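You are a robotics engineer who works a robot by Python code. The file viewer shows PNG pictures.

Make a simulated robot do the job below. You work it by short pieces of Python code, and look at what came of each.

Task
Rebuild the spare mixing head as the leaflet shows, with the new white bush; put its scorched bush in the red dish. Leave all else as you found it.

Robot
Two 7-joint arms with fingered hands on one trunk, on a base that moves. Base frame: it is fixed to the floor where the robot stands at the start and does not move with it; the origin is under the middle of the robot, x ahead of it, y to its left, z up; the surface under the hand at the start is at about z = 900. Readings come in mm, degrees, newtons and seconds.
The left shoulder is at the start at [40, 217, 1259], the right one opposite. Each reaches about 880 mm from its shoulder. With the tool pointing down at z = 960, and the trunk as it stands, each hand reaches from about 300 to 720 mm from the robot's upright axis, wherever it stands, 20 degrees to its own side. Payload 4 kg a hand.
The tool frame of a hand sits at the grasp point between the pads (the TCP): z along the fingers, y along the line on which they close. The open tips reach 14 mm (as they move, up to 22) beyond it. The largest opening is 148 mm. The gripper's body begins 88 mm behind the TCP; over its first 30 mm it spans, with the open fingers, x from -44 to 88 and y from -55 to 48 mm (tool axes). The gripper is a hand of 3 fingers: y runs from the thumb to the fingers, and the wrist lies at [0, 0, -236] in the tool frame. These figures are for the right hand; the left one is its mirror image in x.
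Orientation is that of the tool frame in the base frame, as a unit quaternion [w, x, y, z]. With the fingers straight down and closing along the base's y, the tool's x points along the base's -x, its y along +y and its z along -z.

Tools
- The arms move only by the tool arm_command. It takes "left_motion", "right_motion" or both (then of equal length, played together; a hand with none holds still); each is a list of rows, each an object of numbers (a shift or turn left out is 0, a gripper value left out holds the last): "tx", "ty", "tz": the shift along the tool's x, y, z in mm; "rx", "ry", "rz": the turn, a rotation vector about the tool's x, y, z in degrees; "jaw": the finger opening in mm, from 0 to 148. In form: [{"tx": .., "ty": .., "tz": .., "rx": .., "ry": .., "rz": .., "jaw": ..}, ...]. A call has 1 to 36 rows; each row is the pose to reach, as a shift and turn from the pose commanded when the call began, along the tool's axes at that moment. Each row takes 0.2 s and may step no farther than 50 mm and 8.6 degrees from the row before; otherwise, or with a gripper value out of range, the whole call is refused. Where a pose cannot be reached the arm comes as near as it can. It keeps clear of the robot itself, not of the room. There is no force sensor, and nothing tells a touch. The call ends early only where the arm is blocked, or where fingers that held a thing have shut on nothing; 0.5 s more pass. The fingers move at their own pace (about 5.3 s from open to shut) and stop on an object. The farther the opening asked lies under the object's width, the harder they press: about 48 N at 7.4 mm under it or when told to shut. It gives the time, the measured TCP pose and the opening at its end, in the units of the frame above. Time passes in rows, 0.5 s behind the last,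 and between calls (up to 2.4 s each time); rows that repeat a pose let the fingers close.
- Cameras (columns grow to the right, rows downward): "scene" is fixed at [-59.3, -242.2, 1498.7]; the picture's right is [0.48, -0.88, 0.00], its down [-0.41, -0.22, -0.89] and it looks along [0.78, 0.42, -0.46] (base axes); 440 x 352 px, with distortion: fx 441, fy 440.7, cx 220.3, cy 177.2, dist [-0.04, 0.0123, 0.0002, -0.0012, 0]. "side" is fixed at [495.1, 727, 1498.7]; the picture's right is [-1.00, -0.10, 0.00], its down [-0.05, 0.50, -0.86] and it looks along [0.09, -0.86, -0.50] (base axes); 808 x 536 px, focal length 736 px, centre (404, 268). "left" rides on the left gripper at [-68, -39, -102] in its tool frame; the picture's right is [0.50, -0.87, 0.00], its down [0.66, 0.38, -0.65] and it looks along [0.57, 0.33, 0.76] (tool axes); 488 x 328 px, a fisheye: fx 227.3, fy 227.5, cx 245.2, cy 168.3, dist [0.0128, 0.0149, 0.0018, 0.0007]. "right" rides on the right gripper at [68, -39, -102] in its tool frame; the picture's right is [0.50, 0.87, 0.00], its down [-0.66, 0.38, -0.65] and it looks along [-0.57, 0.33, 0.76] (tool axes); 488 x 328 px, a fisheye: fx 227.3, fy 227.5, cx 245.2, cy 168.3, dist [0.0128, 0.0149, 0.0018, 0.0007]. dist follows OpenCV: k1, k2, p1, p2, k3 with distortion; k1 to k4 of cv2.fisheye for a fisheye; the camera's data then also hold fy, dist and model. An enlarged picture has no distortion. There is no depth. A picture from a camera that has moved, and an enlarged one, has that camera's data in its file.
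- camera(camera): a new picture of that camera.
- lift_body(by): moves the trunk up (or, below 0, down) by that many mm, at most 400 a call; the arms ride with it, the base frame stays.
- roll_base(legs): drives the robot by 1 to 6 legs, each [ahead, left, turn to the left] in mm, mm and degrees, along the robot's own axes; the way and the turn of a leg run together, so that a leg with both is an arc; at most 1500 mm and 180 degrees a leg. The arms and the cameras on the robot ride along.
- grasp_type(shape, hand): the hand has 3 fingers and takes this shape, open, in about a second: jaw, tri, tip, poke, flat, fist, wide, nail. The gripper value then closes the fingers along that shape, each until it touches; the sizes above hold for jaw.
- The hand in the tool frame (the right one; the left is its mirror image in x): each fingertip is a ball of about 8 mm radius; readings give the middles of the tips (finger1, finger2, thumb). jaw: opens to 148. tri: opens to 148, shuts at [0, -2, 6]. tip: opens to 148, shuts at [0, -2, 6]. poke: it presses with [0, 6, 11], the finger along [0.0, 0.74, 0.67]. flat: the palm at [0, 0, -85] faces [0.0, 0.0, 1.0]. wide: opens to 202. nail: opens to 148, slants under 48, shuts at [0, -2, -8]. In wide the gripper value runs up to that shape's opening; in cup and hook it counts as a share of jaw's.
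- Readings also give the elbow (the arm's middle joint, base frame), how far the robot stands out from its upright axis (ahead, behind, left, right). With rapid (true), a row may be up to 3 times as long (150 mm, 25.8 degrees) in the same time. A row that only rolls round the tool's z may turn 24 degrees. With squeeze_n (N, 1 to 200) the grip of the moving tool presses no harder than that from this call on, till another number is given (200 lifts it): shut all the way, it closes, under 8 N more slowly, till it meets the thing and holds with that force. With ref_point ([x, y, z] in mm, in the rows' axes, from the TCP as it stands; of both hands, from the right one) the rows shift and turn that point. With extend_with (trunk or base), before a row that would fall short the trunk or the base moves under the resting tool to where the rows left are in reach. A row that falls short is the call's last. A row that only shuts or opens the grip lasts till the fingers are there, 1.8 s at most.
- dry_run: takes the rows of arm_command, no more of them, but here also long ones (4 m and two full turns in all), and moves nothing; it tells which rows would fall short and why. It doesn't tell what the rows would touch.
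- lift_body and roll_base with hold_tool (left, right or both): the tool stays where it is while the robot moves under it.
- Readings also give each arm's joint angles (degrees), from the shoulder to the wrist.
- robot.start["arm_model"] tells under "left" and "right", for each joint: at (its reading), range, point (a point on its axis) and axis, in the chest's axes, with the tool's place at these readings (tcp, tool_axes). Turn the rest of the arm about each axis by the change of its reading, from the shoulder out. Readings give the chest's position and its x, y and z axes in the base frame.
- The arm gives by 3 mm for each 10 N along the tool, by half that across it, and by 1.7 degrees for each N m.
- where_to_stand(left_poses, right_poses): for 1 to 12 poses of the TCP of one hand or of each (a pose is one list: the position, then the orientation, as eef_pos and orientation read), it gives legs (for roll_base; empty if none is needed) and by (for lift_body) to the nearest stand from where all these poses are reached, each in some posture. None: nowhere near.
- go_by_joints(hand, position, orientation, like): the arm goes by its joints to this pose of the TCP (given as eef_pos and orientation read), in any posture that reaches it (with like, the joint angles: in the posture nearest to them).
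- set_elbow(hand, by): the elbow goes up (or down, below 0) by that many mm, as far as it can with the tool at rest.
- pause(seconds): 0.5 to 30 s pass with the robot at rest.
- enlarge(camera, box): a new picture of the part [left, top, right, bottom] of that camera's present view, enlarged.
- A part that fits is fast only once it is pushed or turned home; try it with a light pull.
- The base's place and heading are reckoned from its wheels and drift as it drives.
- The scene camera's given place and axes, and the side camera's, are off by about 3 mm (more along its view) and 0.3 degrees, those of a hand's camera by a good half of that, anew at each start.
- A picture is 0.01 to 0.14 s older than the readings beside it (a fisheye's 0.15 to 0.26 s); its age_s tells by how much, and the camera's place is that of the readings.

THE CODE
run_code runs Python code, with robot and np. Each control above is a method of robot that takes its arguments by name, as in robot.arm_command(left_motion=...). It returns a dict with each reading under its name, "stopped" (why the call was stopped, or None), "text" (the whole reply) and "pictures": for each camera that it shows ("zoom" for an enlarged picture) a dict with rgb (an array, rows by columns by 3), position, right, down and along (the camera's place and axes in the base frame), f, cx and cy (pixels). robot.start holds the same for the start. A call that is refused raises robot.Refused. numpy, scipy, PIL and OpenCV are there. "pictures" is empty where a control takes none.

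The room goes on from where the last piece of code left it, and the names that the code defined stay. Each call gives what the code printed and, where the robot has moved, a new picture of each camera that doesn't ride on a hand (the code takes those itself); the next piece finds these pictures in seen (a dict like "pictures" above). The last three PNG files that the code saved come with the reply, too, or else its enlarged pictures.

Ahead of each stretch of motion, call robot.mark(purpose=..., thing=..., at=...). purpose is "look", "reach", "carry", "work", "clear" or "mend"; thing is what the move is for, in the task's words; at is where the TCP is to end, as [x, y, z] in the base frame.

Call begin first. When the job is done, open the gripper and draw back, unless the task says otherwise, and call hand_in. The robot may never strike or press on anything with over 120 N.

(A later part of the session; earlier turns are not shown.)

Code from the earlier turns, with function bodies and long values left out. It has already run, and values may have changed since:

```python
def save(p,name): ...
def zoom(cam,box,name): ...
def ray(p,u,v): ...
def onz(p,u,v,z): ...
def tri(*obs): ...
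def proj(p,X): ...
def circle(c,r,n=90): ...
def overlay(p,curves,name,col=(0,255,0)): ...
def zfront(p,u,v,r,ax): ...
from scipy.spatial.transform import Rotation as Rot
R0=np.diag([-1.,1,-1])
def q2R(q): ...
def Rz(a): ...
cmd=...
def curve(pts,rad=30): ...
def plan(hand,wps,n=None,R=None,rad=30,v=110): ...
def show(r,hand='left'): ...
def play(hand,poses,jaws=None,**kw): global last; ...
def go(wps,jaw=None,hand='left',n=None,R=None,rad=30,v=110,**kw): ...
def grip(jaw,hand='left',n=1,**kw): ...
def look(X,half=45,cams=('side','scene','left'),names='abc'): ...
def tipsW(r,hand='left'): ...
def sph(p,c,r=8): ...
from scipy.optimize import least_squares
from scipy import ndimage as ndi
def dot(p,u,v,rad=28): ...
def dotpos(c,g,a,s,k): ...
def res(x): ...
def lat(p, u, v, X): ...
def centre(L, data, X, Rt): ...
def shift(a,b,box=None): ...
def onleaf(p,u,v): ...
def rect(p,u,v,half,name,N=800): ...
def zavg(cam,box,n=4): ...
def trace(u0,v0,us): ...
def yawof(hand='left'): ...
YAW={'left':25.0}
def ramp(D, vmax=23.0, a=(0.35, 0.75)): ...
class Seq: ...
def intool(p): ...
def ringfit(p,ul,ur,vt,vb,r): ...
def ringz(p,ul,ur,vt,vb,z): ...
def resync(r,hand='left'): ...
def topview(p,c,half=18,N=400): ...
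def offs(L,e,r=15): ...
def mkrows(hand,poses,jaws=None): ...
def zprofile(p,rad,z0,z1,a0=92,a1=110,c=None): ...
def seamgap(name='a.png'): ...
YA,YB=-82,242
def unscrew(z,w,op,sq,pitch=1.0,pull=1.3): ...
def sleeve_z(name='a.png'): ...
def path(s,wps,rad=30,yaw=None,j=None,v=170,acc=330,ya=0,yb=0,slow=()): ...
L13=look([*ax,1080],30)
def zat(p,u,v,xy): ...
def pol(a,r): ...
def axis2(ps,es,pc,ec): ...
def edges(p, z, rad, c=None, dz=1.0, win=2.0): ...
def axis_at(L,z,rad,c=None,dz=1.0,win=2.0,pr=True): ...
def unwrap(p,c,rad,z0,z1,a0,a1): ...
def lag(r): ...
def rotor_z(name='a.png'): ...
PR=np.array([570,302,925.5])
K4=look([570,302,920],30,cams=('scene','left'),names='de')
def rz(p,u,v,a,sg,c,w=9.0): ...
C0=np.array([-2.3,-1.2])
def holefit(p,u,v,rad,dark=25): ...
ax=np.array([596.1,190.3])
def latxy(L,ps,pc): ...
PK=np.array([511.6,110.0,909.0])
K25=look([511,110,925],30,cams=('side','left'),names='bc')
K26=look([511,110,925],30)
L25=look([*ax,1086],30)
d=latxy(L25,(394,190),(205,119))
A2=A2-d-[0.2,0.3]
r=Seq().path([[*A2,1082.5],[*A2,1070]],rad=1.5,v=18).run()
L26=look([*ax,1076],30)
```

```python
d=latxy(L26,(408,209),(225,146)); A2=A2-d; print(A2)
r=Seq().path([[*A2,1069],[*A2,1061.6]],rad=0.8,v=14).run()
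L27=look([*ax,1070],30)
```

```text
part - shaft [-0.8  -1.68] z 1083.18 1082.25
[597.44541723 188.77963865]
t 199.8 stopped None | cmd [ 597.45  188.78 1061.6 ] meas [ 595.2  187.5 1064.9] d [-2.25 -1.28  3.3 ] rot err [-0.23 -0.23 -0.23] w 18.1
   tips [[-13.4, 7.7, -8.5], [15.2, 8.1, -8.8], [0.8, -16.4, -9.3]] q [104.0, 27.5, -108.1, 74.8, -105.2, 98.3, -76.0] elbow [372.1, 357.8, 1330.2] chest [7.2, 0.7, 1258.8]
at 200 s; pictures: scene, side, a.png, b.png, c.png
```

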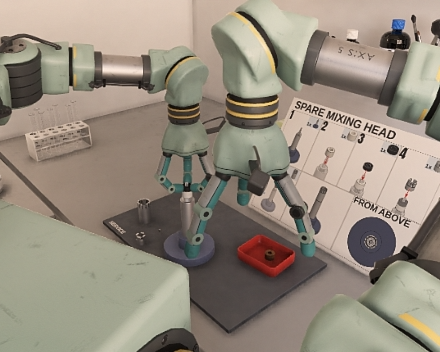

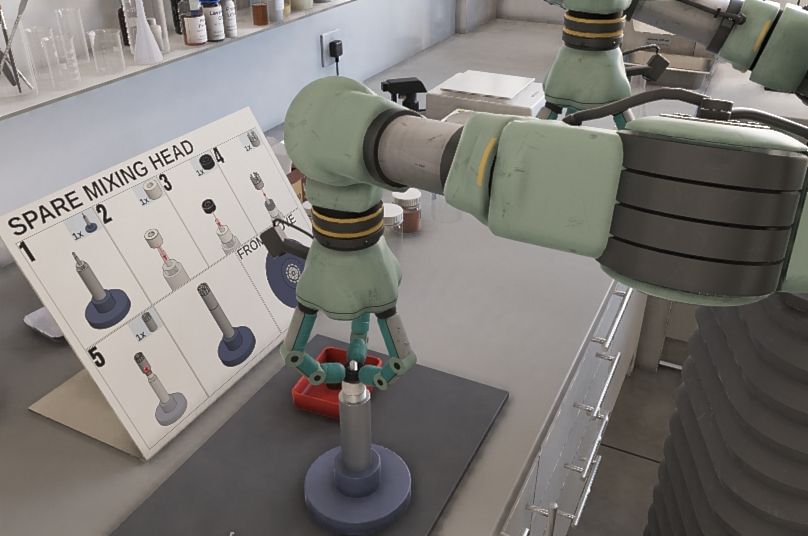

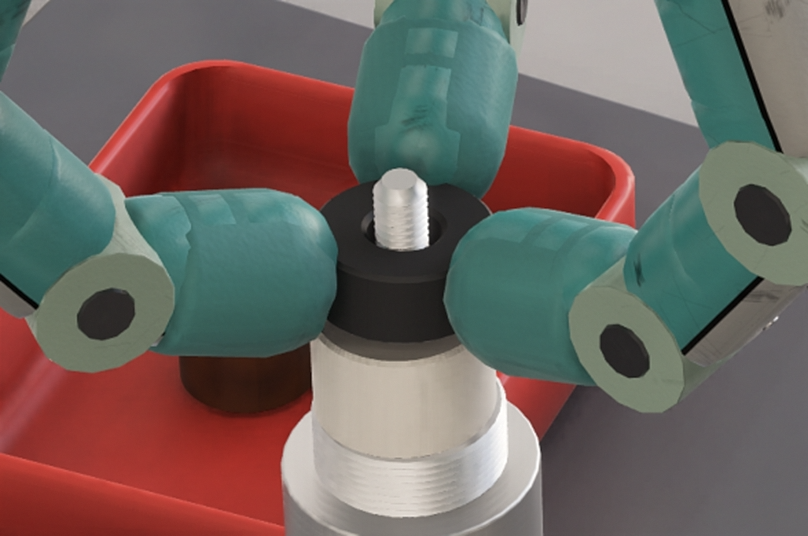

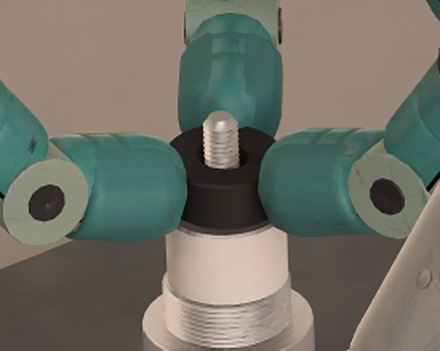

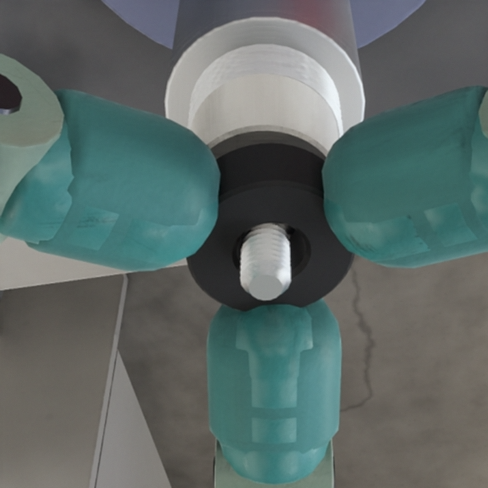

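```python
robot.mark(purpose='clear',thing='black ring of the mixing head',at=[*A2,1061])
r=Seq().move([A2[0],A2[1]+0.6,1060.6],1).hold(30).run()
L28=look([*ax,1070],30)
```

```text
t 201.2 stopped None | cmd [ 597.45  189.38 1060.6 ] meas [ 595.9  188.  1062.2] d [-1.55 -1.38  1.6 ] rot err [-0.23 -0.23 -0.23] w 29.2
   tips [[-19.1, 10.6, -9.3], [19.3, 11.1, -8.4], [-0.5, -23.1, -8.7]] q [103.8, 27.6, -108.1, 74.8, -105.2, 98.1, -76.0] elbow [369.2, 360.5, 1331.3] chest [7.2, 0.5, 1258.8]
at 201 s; pictures: scene, side, a.png, b.png, c.png
```

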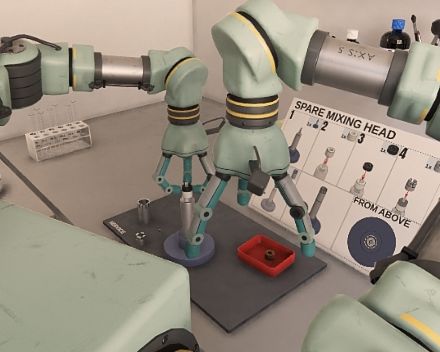

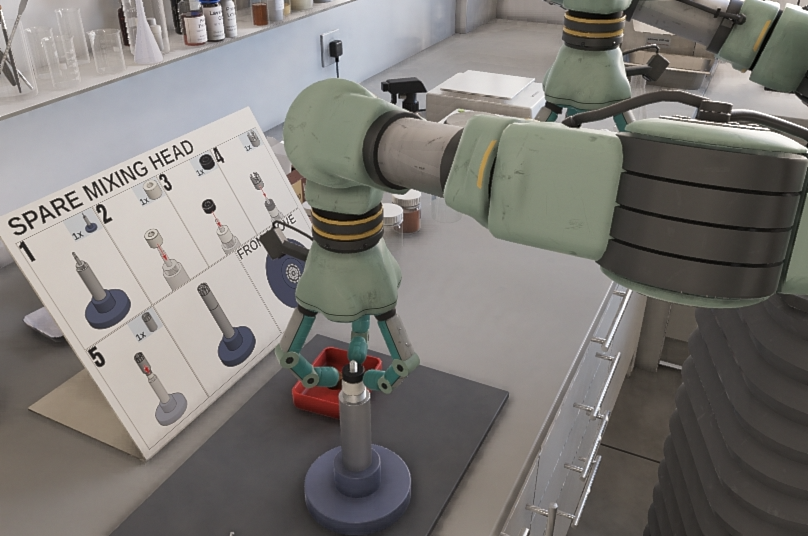

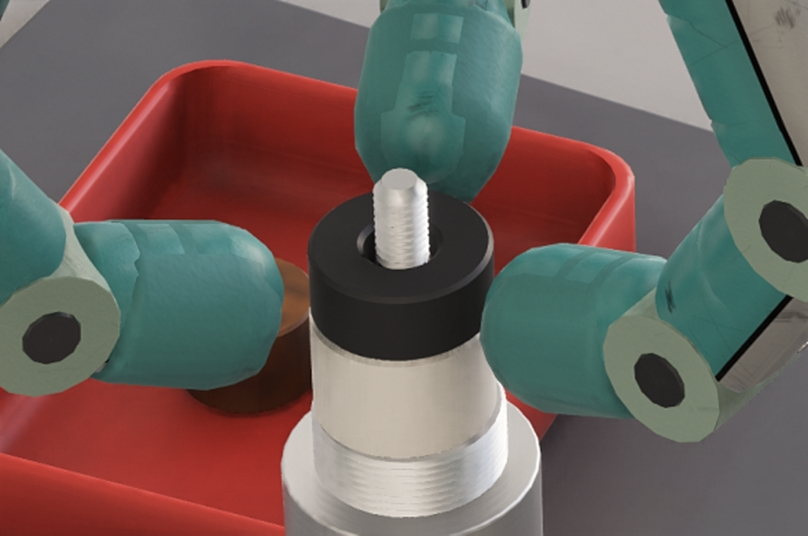

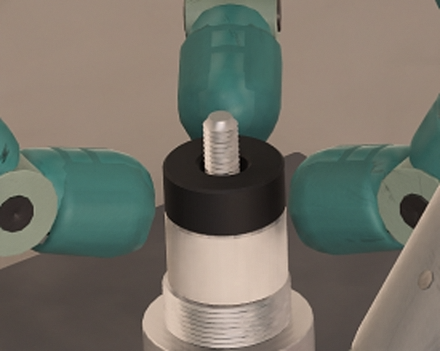

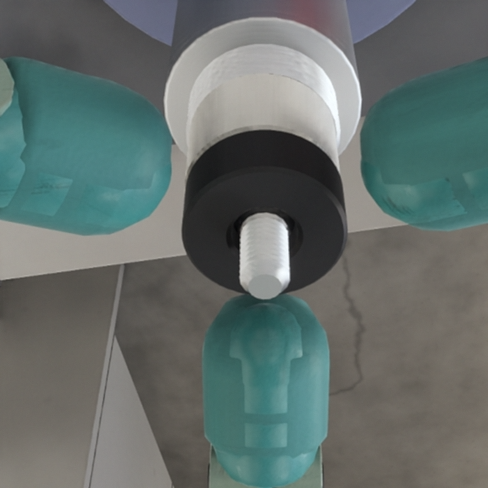

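```python
r=Seq().path([[*cmd['left'][0][:2],1122]],v=110).run()
robot.mark(purpose='reach',thing='rotor of the mixing head',at=PR.tolist())
r=robot.grasp_type(shape='jaw',hand='left'); show(r)
s=Seq().path([[*PR[:2],1122],[*PR[:2],958]],rad=45,yaw=105,j=31,v=70); print(len(s.P)); r=s.run(squeeze_n=20)
K27=look([569,301,935],34,cams=('scene','left'))
```

```text
t 202.5 stopped None | cmd [ 597.45  189.38 1122.  ] meas [ 595.3  188.5 1123. ] d [-2.15 -0.88  1.  ] rot err [-0.23 -0.23 -0.23] w 29.5
   tips [[-20.0, 12.0, -9.0], [19.3, 11.1, -8.4], [-0.5, -23.1, -8.7]] q [110.1, 26.5, -108.7, 72.1, -103.1, 104.3, -81.0] elbow [364.8, 352.4, 1368.1] chest [7.1, 0.4, 1258.8]
t 203.4 stopped None | cmd [ 597.45  189.38 1122.  ] meas [ 594.2  189.4 1123.5] d [-3.25  0.02  1.5 ] rot err [-0.23 -0.23 -0.23] w 141.4
   tips [[-70.3, 39.7, 5.8], [71.7, 40.7, 6.1], [0.2, -81.4, 5.7]] q [110.2, 26.6, -108.7, 72.2, -103.1, 104.4, -80.9] elbow [362.1, 353.4, 1369.2] chest [7.2, 0.4, 1258.8]
20
t 208.5 stopped None | cmd [570. 302. 958.] meas [568.  300.2 958.2] d [-2.  -1.8  0.2] rot err [-0.23 -0.11 -0.14] w 31.2
   tips [[-19.8, 11.5, 6.3], [19.8, 11.7, 6.1], [0.3, -22.2, 5.8]] q [89.2, 42.8, -100.4, 80.7, -117.2, 94.1, 24.4] elbow [330.4, 445.3, 1248.8] chest [7.3, 0.9, 1259.0]
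at 209 s; pictures: scene, side, a.png, b.png
```

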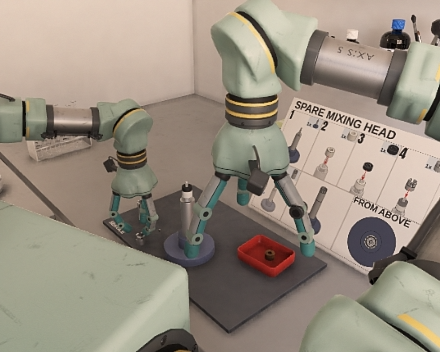

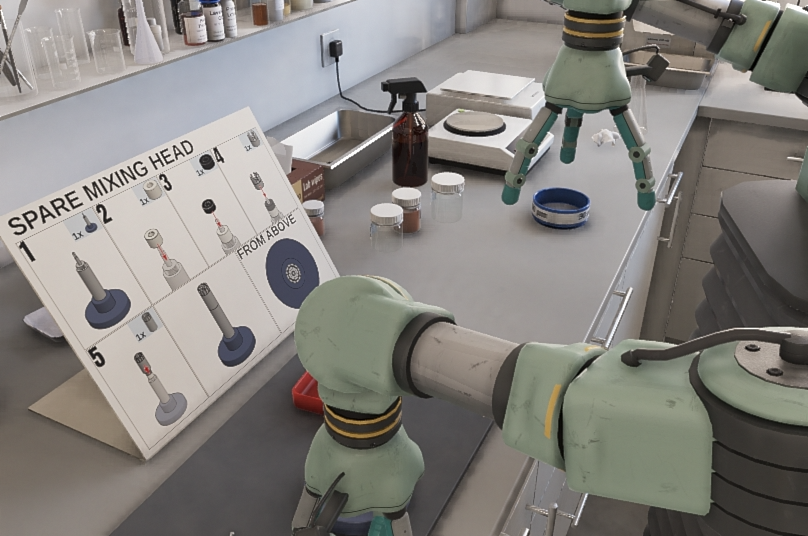

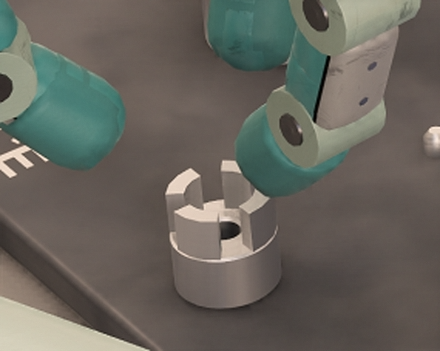

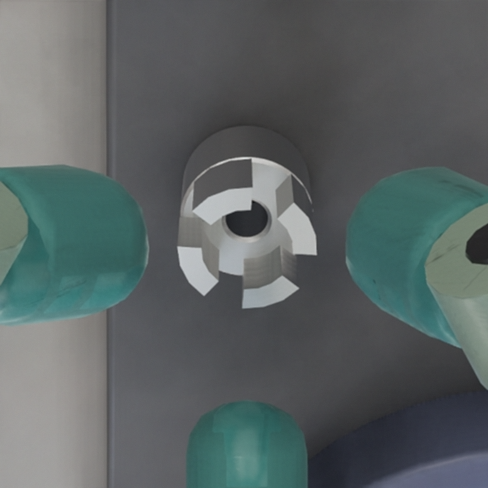

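```python
c=offs(K27,(177.5,317,187.5,308.5),10.5)
print('released at 924:',ringfit(intool(K4['left']),145,317,258,392,10.5))
w=((Rz(YAW['left'])@R0)@np.r_[c[:2]-C0,0])[:2]
PR=np.r_[PR[:2]+w,925.0]; print(PR)
r=Seq().path([PR],v=70,j=28,slow=[(-5,0,20)]).hold(14).hold(14).run(squeeze_n=12)
K28=look([569,301,922],30,cams=('scene','left'))
```

```text
in tool [-0.87 -0.83 25.76] [ 0.1 -0.1 -0.1  0.1] part - hand (base) [ 0.01 -1.48]
released at 924: (array([-1.85, -1.37, -6.51]), array([ 0.2, -0.2, -0.2,  0.3]))
[570.01271868 300.52296302 925.        ]
t 211.0 stopped None | cmd [570.01 300.52 925.  ] meas [569.  298.  926.2] d [-1.01 -2.52  1.2 ] rot err [-0.3  -0.2  -0.14] w 18.4
   tips [[-14.2, 7.8, 5.1], [13.9, 7.8, 5.2], [-0.1, -14.8, 5.2]] q [85.4, 41.9, -100.1, 79.1, -117.8, 90.6, 25.6] elbow [327.8, 437.3, 1230.4] chest [7.3, 0.9, 1259.0]
at 211 s; pictures: scene, side, a.png, b.png
```

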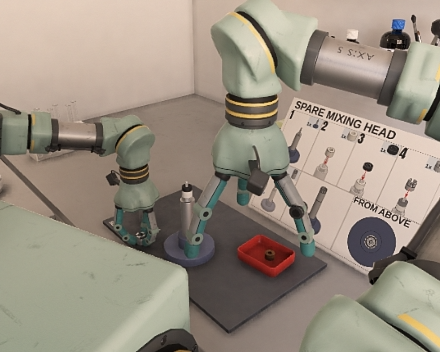

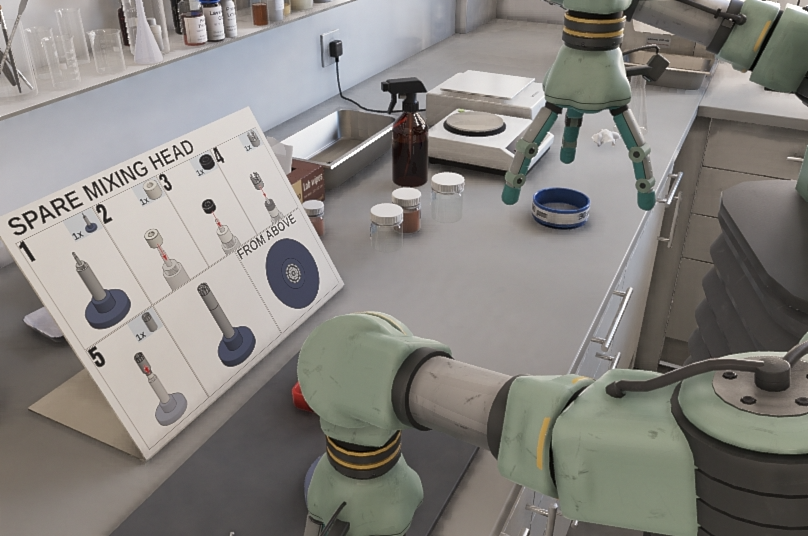

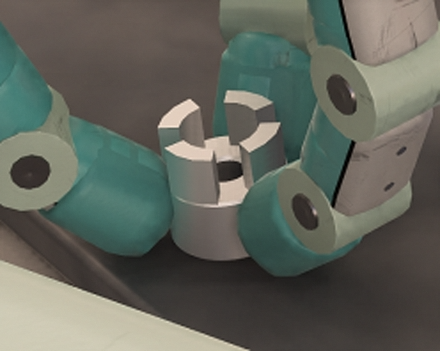

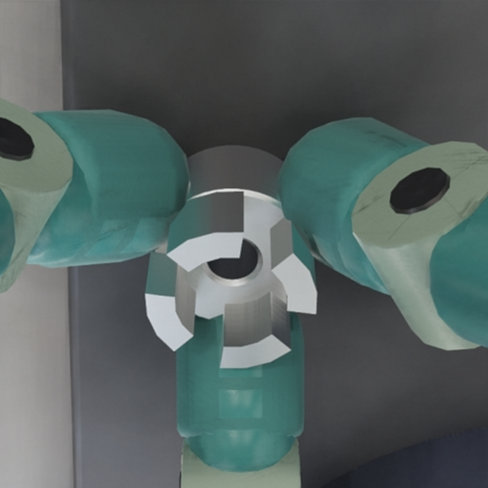

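```python
A3=np.array([596.6,190.0])
robot.mark(purpose='carry',thing='rotor of the mixing head',at=[*A3,1089])
s=Seq().path([[*PR[:2],1125],[*A3,1125],[*A3,1099.5]],rad=[55,18],yaw=YB,v=140,acc=260,ya=1,slow=[(0,8,35)]); print(len(s.P)); r=s.run()
L29=look([*ax,1090],30)
```

```text
19
t 216.0 stopped None | cmd [ 596.6  190.  1099.5] meas [ 594.9  190.3 1102.8] d [-1.7  0.3  3.3] rot err [-0.39 -0.24 -0.15] w 18.4
   tips [[-14.2, 7.8, 5.1], [13.9, 7.8, 5.2], [-0.1, -14.8, 5.2]] q [95.3, 28.4, -83.9, 73.3, -130.8, 122.9, 154.6] elbow [373.1, 363.1, 1294.3] chest [6.2, 1.8, 1258.7]
at 216 s; pictures: scene, side, a.png, b.png, c.png
```

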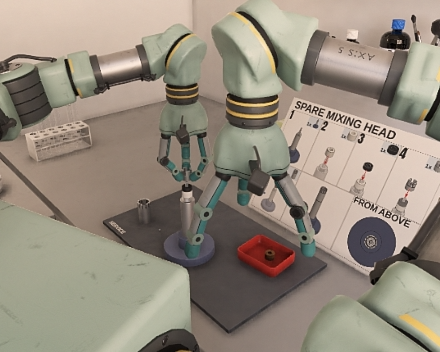

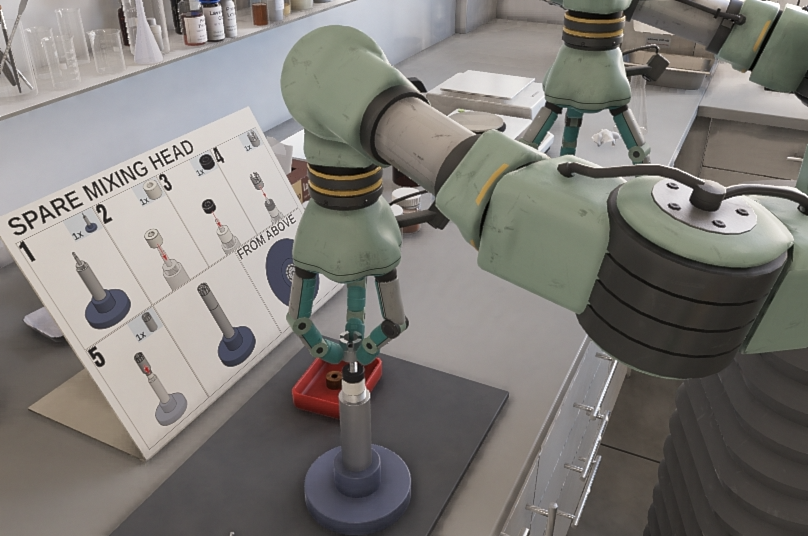

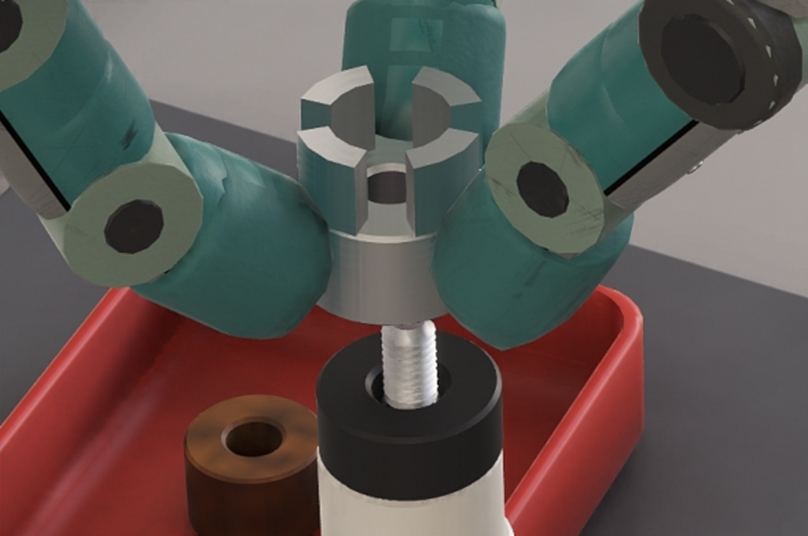

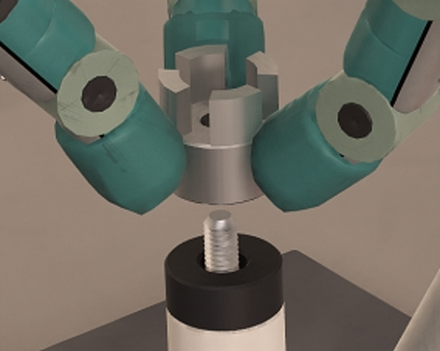

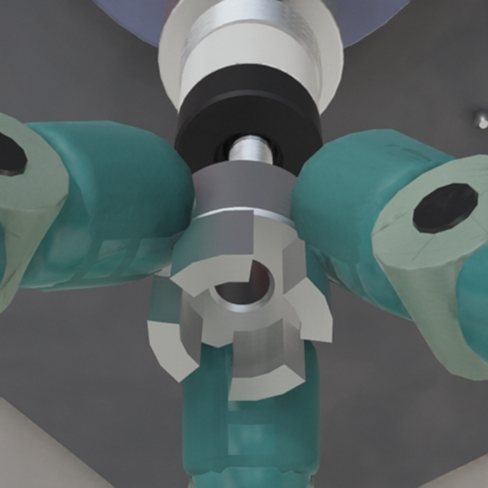

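```python
def fitrotor(p,pts,c0,up=1):
    pts=np.array(pts,float); W=np.array([onz(p,u,v,c0[2]) for u,v in pts]); cen=W.mean(0); an=np.arctan2(W[:,1]-cen[1],W[:,0]-cen[0]); o=np.argsort(an); pts=pts[o]; an=an[o]
    def model(x):
        a=x[5]+np.repeat(np.arange(4)*np.pi/2,2)+np.tile([0,1],4)*x[6]; P=np.stack([x[2]*np.cos(a),x[2]*np.sin(a),0*a],1)
        return P@Rot.from_rotvec([x[3],x[4],0]).as_matrix().T+[x[0],x[1],c0[2]]
    f=least_squares(lambda x:(proj(p,model(x))-pts).ravel(),[cen[0],cen[1],10.3,0,0,an[0],an[1]-an[0]])
    n=Rot.from_rotvec([f.x[3],f.x[4],0]).as_matrix()[:,2]; print('centre',f.x[:2].round(2),'R',f.x[2].round(2),'lean of the top (deg x,y)',np.degrees(n[:2]).round(1),'spin',np.degrees(f.x[5:]).round(1),'rms',f.fun.std().round(2)); return f.x,n
_,n1=fitrotor(L29['side'],[(366,65),(301,99),(423,65),(481,101),(298,132),(356,168),(414,170),(479,135)],[597,190,1110.5])
_,n2=fitrotor(L29['scene'],[(176,53),(219,44),(251,50),(277,68),(218,92),(261,81),(159,69),(186,87)],[597,190,1109.3])
_,n3=fitrotor(L29['left'],[(171,279),(253,256),(312,278),(332,341),(304,382),(228,400),(180,381),(148,321)],[597,190,1110])
print('on the mat'); fitrotor(K27['left'],[(193,211),(251,187),(294,204),(317,255),(299,288),(243,308),(205,296),(178,247)],[569,301,932])
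d=latxy(L29,(389.75,116.9),(218.4,68))
```

```text
centre [597.06 190.27] R 10.37 lean of the top (deg x,y) [-1.4 -0.6] spin [-156.    54.6] rms 0.35
centre [598.31 190.77] R 9.85 lean of the top (deg x,y) [ 2.  -0.5] spin [-148.    52.9] rms 1.48
centre [593.94 188.49] R 10.62 lean of the top (deg x,y) [-0.2  0.2] spin [-156.    52.9] rms 1.07
on the mat
centre [569.17 299.82] R 10.53 lean of the top (deg x,y) [-0.7  0.4] spin [-145.    36.5] rms 0.51
part - shaft [ 0.99 -0.33] z 1110.21 1110.04
at 216 s; pictures: none, as the robot has not moved
```

```python
A3=A3+[-1.3,0.3]
r=Seq().path([[*A3,1096],[*A3,1089.5]],rad=1.2,v=12).run()
L30=look([*ax,1082],30)
```

```text
t 217.3 stopped None | cmd [ 595.3  190.3 1089.5] meas [ 593.5  188.5 1090.9] d [-1.8 -1.8  1.4] rot err [-0.33 -0.33 -0.15] w 18.4
   tips [[-14.2, 7.8, 5.1], [13.9, 7.8, 5.2], [-0.1, -14.8, 5.2]] q [94.0, 28.8, -83.5, 74.5, -131.1, 122.0, 155.8] elbow [375.2, 363.6, 1286.8] chest [6.4, 1.8, 1258.7]
at 217 s; pictures: scene, side, a.png, b.png, c.png
```

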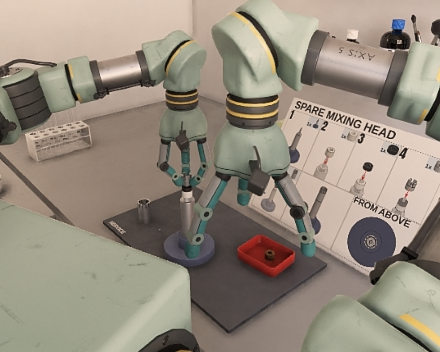

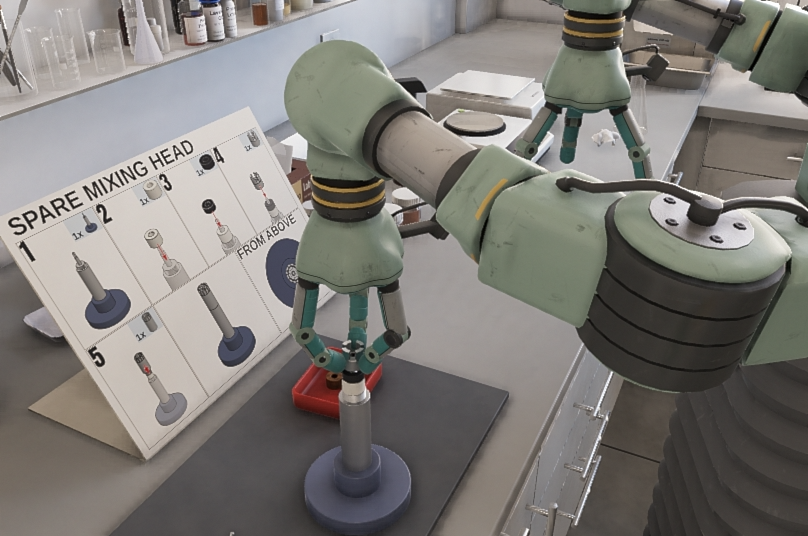

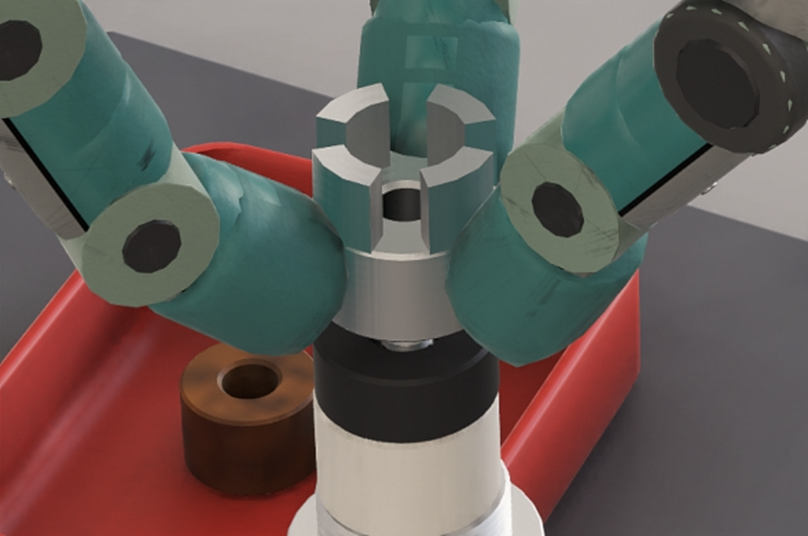

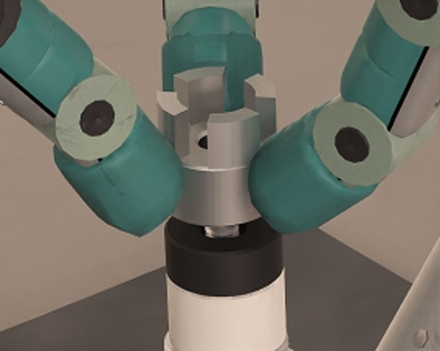

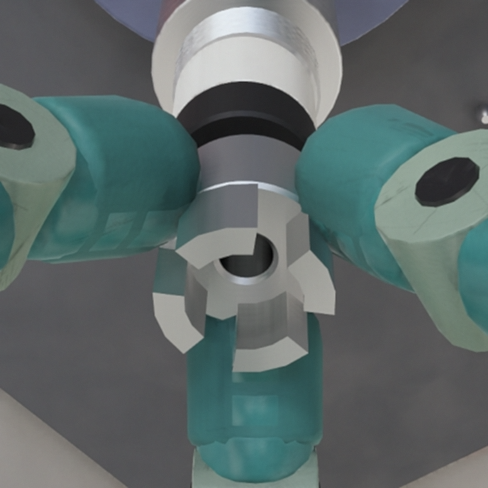

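```python
def rotor_z(name='a.png',a0=122,a1=134):
    p=zoom('side',[318,328,392,402],name); zs,v=zprofile(p,10.5,1072,1084,a0,a1); g=ndi.gaussian_filter1d(v,2,order=1); return round(float(zs[g.argmax()]),2)
print(rotor_z(a0=66,a1=76))
AX=np.array([596.2,190.1])
robot.mark(purpose='work',thing='rotor of the mixing head (screw on)',at=[*AX,1084])
r=Seq().move([595.8,190.2,1087.3],2).turn(YB-24,vmax=12).run(); print('lag',lag(r),rotor_z(a0=66,a1=76))
if abs(lag(r))<9:
    r=Seq().turn(YA,p=[*AX,1086.3],vmax=21).run(); print('lag',lag(r),rotor_z())
L31=look([*ax,1082],30)
```

```text
1080.05
t 218.6 stopped None | cmd [ 595.8  190.2 1087.3] meas [ 593.3  188.3 1088.4] d [-2.5 -1.9  1.1] rot err [-0.21 -0.44  0.07] w 18.0
   tips [[-14.2, 7.8, 5.1], [13.9, 7.8, 5.2], [-0.1, -14.8, 5.2]] q [95.6, 28.8, -86.9, 74.3, -127.3, 118.7, 133.6] elbow [368.7, 364.2, 1296.1] chest [5.8, 1.9, 1258.7]
lag 0.0 1078.7
t 222.4 stopped None | cmd [ 596.2  190.1 1086.3] meas [ 594.2  189.4 1088.1] d [-2.  -0.7  1.8] rot err [-0.4  -0.11 -0.3 ] w 19.7
   tips [[-13.8, 6.9, 4.3], [12.8, 6.9, 5.4], [-0.1, -14.8, 5.2]] q [108.7, 26.7, -112.6, 73.8, -99.6, 97.5, -159.6] elbow [365.3, 357.0, 1358.2] chest [5.9, 1.3, 1258.7]
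lag 0.0 1077.8
at 222 s; pictures: scene, side, a.png, b.png, c.png
```

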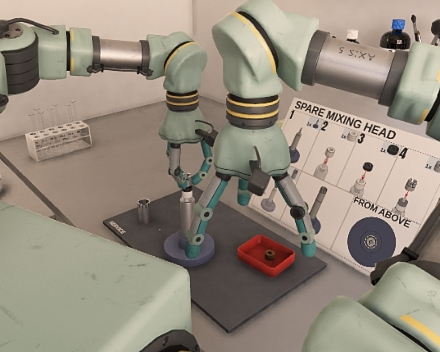

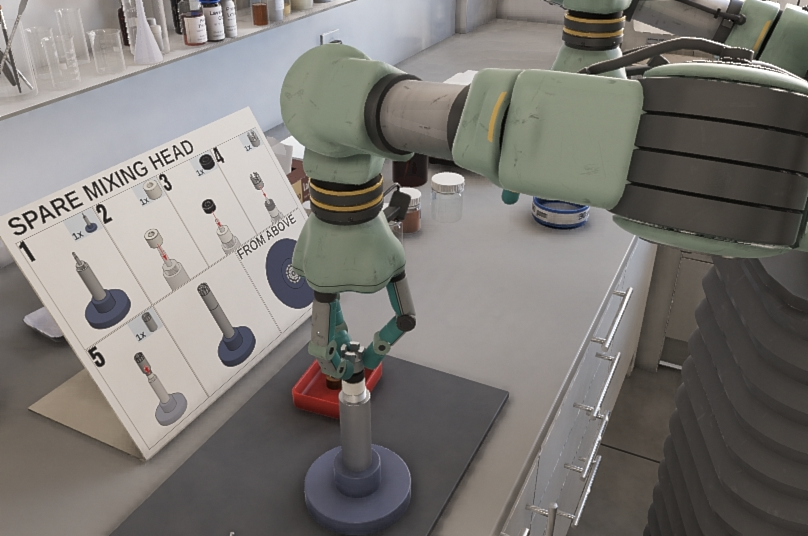

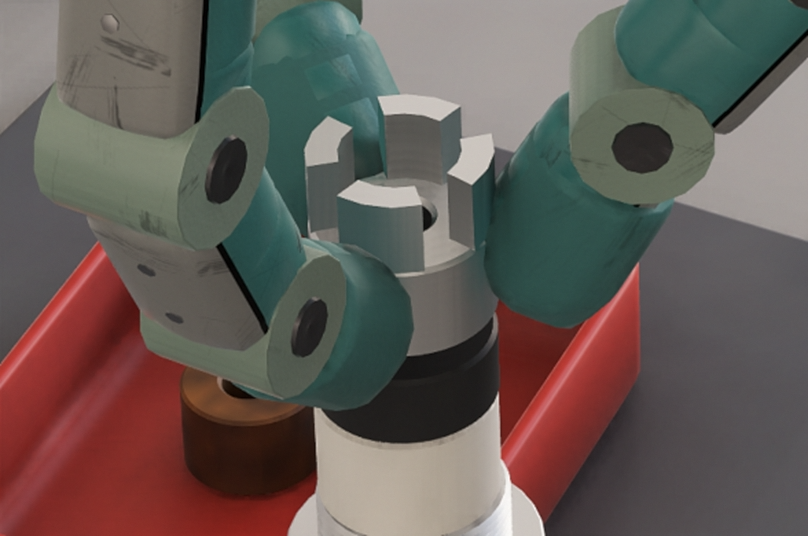

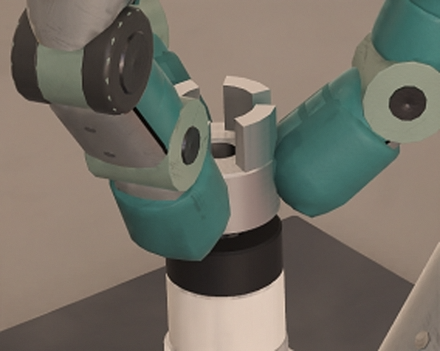

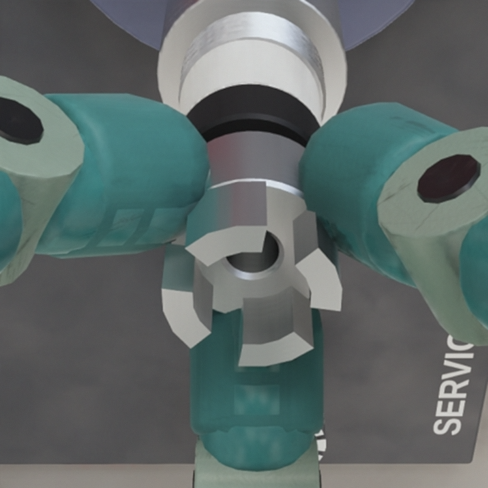

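```python
zs_,v_=zprofile(L13['side'],10.5,1072,1084,112,122,c=np.array([595.55,191.65])); print('home was',zs_[ndi.gaussian_filter1d(v_,2,order=1).argmax()])
def screw(z,w,op,sq,yend=YA,push=1.3):
    s=Seq().hold(op).turn(YB,p=[*AX,z],vmax=23.5).hold(w).turn(yend,p=[*AX,z-(YB-yend)/360-push],vmax=23.5); return s.run(squeeze_n=sq)
zz=1077.8
for k in range(3):
    if zz<1075.8: break
    r=screw(zz+10.0,14,27,12); zn=rotor_z('abc'[k]+'.png'); print('rotor bottom',zn,'lag',lag(r))
    bad=r['stopped'] or abs(zz-zn-0.9)>0.3 or abs(lag(r))>9; zz=zn
    if bad: break
```

```text
home was 1074.7499999999975
t 231.0 stopped None | cmd [ 596.2  190.1 1085.6] meas [ 595.4  188.4 1087.6] d [-0.8 -1.7  2. ] rot err [-0.14 -0.33  0.03] w 18.3
   tips [[-14.2, 8.1, 5.6], [12.3, 8.0, 5.3], [-0.1, -14.8, 5.2]] q [108.9, 26.5, -113.0, 74.0, -99.6, 97.2, -159.0] elbow [364.2, 355.3, 1355.2] chest [5.8, 1.8, 1258.3]
rotor bottom 1076.85 lag -0.2
t 239.6 stopped None | cmd [ 596.2   190.1  1084.65] meas [ 593.6  189.5 1086.6] d [-2.6  -0.6   1.95] rot err [-0.24 -0.1  -0.13] w 19.9
   tips [[-14.2, 8.1, 5.6], [13.9, 7.4, 5.0], [-0.1, -14.8, 5.2]] q [108.9, 26.6, -113.2, 74.1, -99.2, 97.0, -159.0] elbow [364.2, 355.3, 1355.2] chest [6.2, 0.1, 1257.9]
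rotor bottom 1075.95 lag -1.4
t 248.2 stopped None | cmd [ 596.2   190.1  1083.75] meas [ 594.8  188.6 1086.6] d [-1.4  -1.5   2.85] rot err [-0.24 -0.1  -0.13] w 20.0
   tips [[-14.2, 8.1, 5.6], [13.9, 7.4, 5.0], [0.8, -16.7, 4.9]] q [108.8, 26.6, -113.3, 73.9, -99.1, 96.8, -159.2] elbow [364.2, 355.3, 1355.2] chest [6.1, 1.6, 1258.2]
rotor bottom 1075.05 lag -1.4
at 248 s; pictures: scene, side, a.png, b.png, c.png
```

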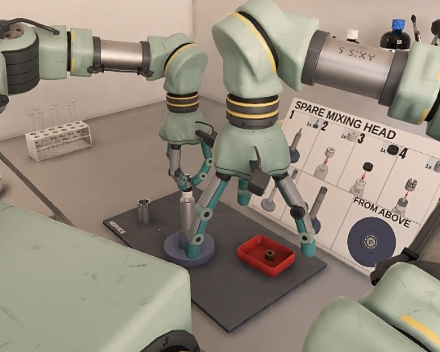

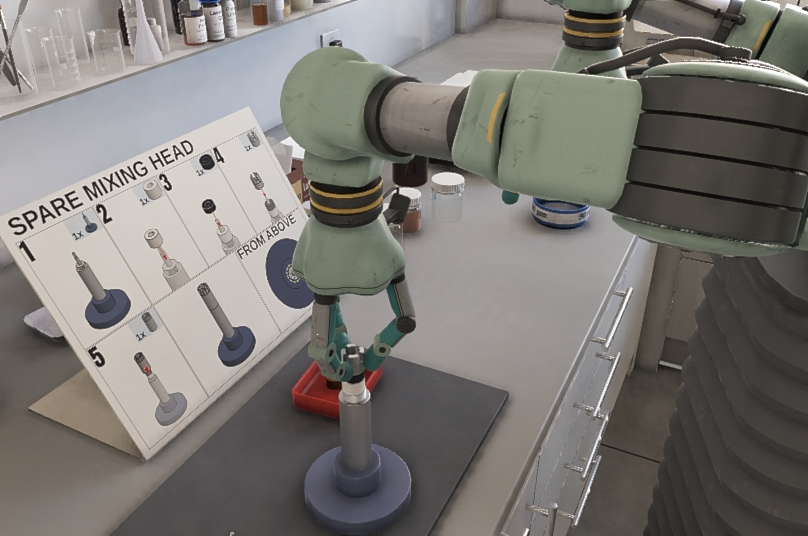

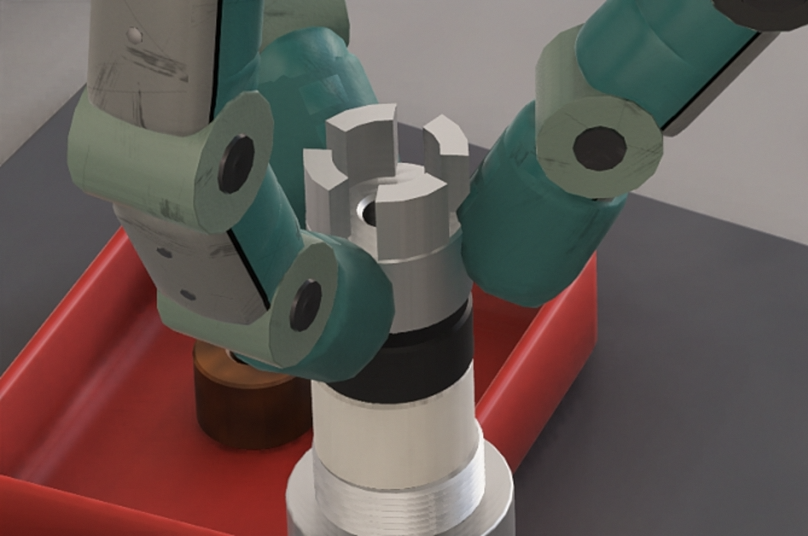

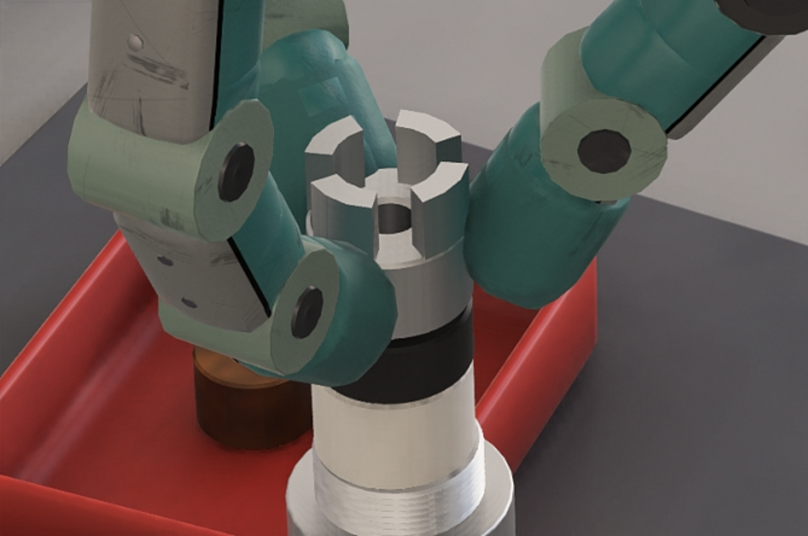

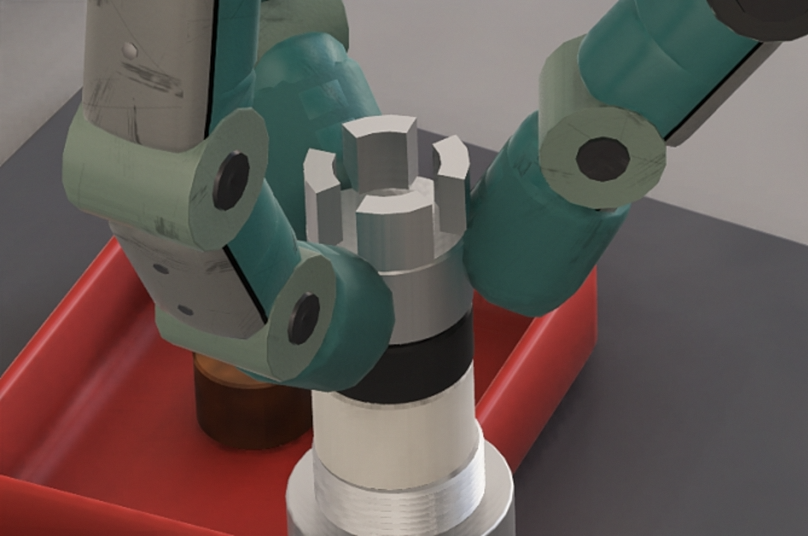

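```python
r=Seq().hold(27).turn(160,p=[*AX,1084.0],vmax=23.5).hold(14).turn(70,p=[*AX,1082.7],vmax=20).run(squeeze_n=16); print('lag',lag(r))
while abs(lag(r))<8 and YAW['left']>-60 and not r['stopped']:
    r=Seq().turn(YAW['left']-18,vmax=12).run(); print('yaw',YAW['left'],'lag',lag(r))
L32=look([*ax,1082],30)
```

```text
t 254.6 stopped None | cmd [ 596.2  190.1 1082.7] meas [ 595.8  190.  1084.5] d [-0.4 -0.1  1.8] rot err [-0.16  0.03 -0.11] w 19.3
   tips [[-13.0, 6.5, 5.2], [14.7, 7.5, 4.4], [-0.3, -14.5, 4.8]] q [104.6, 27.8, -105.1, 73.9, -107.6, 103.3, -8.5] elbow [368.5, 360.9, 1334.1] chest [6.1, 0.5, 1257.9]
lag 2.1
t 255.3 stopped None | cmd [ 596.2  190.1 1082.7] meas [ 595.5  189.7 1084.5] d [-0.7 -0.4  1.8] rot err [-0.36 -0.3   0.05] w 19.2
   tips [[-13.0, 6.5, 5.2], [14.7, 7.5, 4.4], [-0.3, -14.5, 4.8]] q [105.3, 27.8, -106.3, 74.3, -106.4, 102.0, -25.7] elbow [366.8, 360.5, 1336.1] chest [6.0, 0.6, 1257.9]
yaw 52.0 lag 2.1
t 256.1 stopped None | cmd [ 596.2  190.1 1082.7] meas [ 595.4  189.7 1084.4] d [-0.8 -0.4  1.7] rot err [-0.47 -0.02 -0.03] w 19.0
   tips [[-13.0, 6.5, 5.2], [13.3, 6.2, 5.1], [-0.3, -14.5, 4.8]] q [105.9, 27.6, -107.5, 74.1, -104.9, 101.2, -43.8] elbow [363.9, 361.7, 1344.4] chest [6.1, 0.3, 1257.9]
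yaw 34.0 lag -0.7
t 256.9 stopped None | cmd [ 596.2  190.1 1082.7] meas [ 595.6  189.6 1084.4] d [-0.6 -0.5  1.7] rot err [-0.32 -0.16  0.1 ] w 19.0
   tips [[-12.7, 8.0, 5.2], [13.3, 5.9, 4.9], [-0.3, -14.5, 4.8]] q [106.5, 27.5, -108.6, 74.4, -104.0, 100.2, -61.3] elbow [365.4, 358.6, 1346.8] chest [6.2, 0.3, 1257.9]
yaw 16.0 lag -4.6
t 257.8 stopped None | cmd [ 596.2  190.1 1082.7] meas [ 595.3  189.5 1084.4] d [-0.9 -0.6  1.7] rot err [-0.46 -0.34  0.05] w 18.7
   tips [[-12.6, 9.1, 5.4], [13.3, 5.9, 4.9], [-0.3, -14.5, 4.8]] q [107.0, 27.5, -109.6, 74.7, -103.0, 99.1, -78.8] elbow [363.7, 361.2, 1346.2] chest [6.0, 0.3, 1257.9]
yaw -2.0 lag -7.0
t 258.7 stopped None | cmd [ 596.2  190.1 1082.7] meas [ 593.1  190.3 1083. ] d [-3.1  0.2  0.3] rot err [-0.47 -0.03  0.08] w 20.2
   tips [[-12.3, 10.0, 4.9], [12.8, 5.5, 4.7], [0.2, -16.0, 4.1]] q [107.4, 27.2, -110.6, 74.2, -101.8, 98.6, -97.1] elbow [367.7, 359.3, 1349.1] chest [5.6, 0.3, 1258.1]
yaw -20.0 lag -10.2
at 259 s; pictures: scene, side, a.png, b.png, c.png
```

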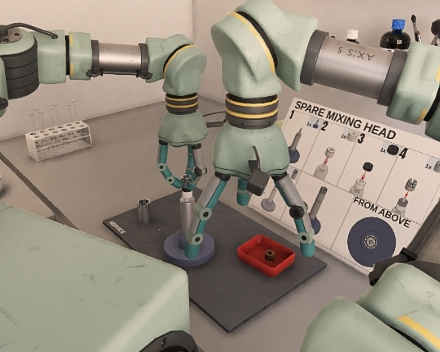

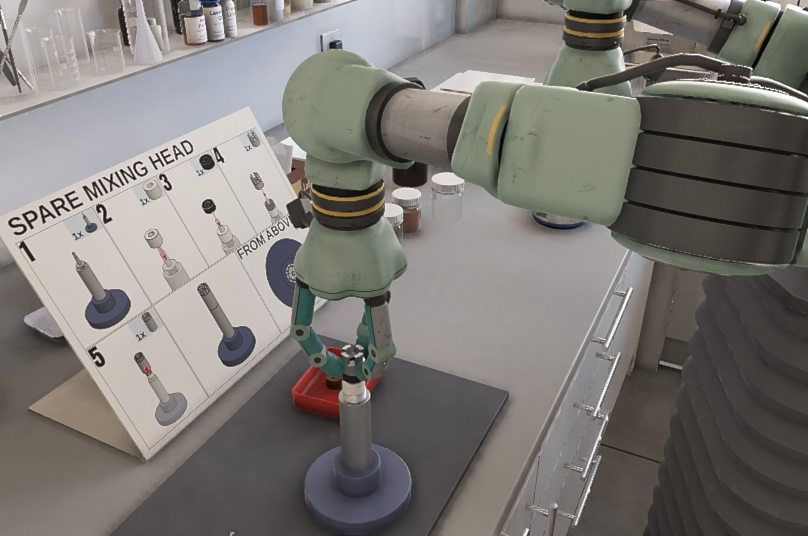

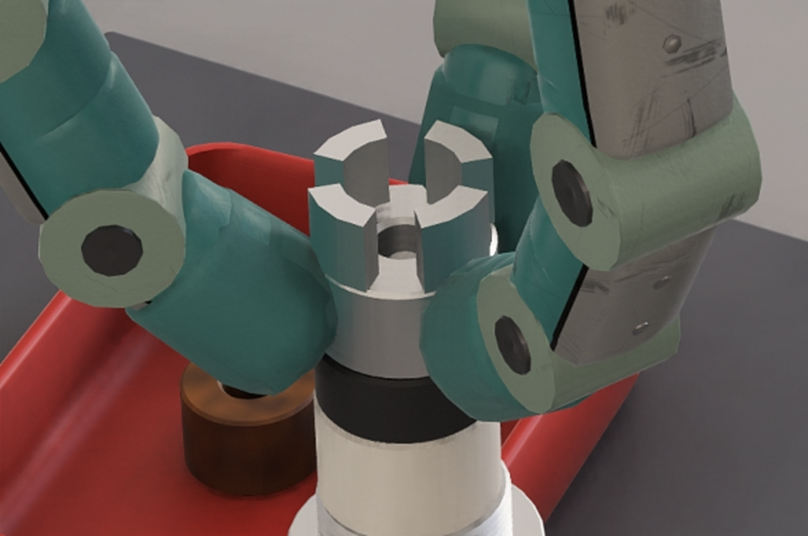

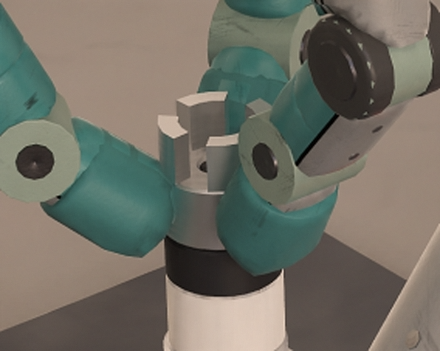

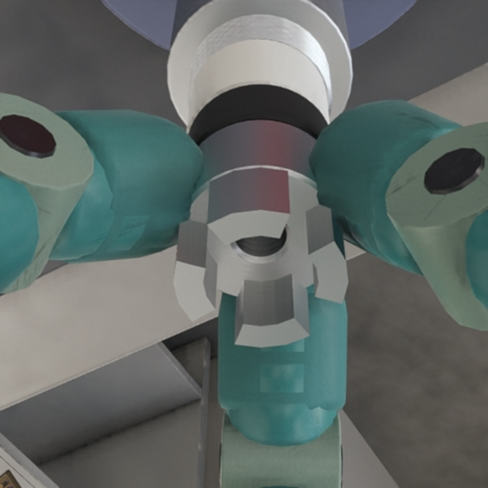

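```python
r=Seq().hold(14,2).turn(-33,vmax=6).run(squeeze_n=32); print('lag',lag(r))
L33=look([*ax,1082],30)
print(rotor_z('d.png',80,95)); save(L33['side'],'a.png'); save(L33['left'],'c.png')
```

```text
t 260.5 stopped None | cmd [ 596.2  190.1 1082.7] meas [ 596.6  184.  1090.4] d [ 0.4 -6.1  7.7] rot err [-0.38 -0.48 -0.61] w 2.9
   tips [[-10.6, -6.2, 3.6], [-10.1, 7.2, -2.3], [0.7, -8.9, 6.0]] q [108.2, 26.5, -111.2, 73.5, -101.0, 98.5, -110.8] elbow [365.0, 357.4, 1351.2] chest [6.4, -1.5, 1259.1]
lag 87.9
1083.65
at 260 s; pictures: scene, side, d.png, a.png, c.png
```

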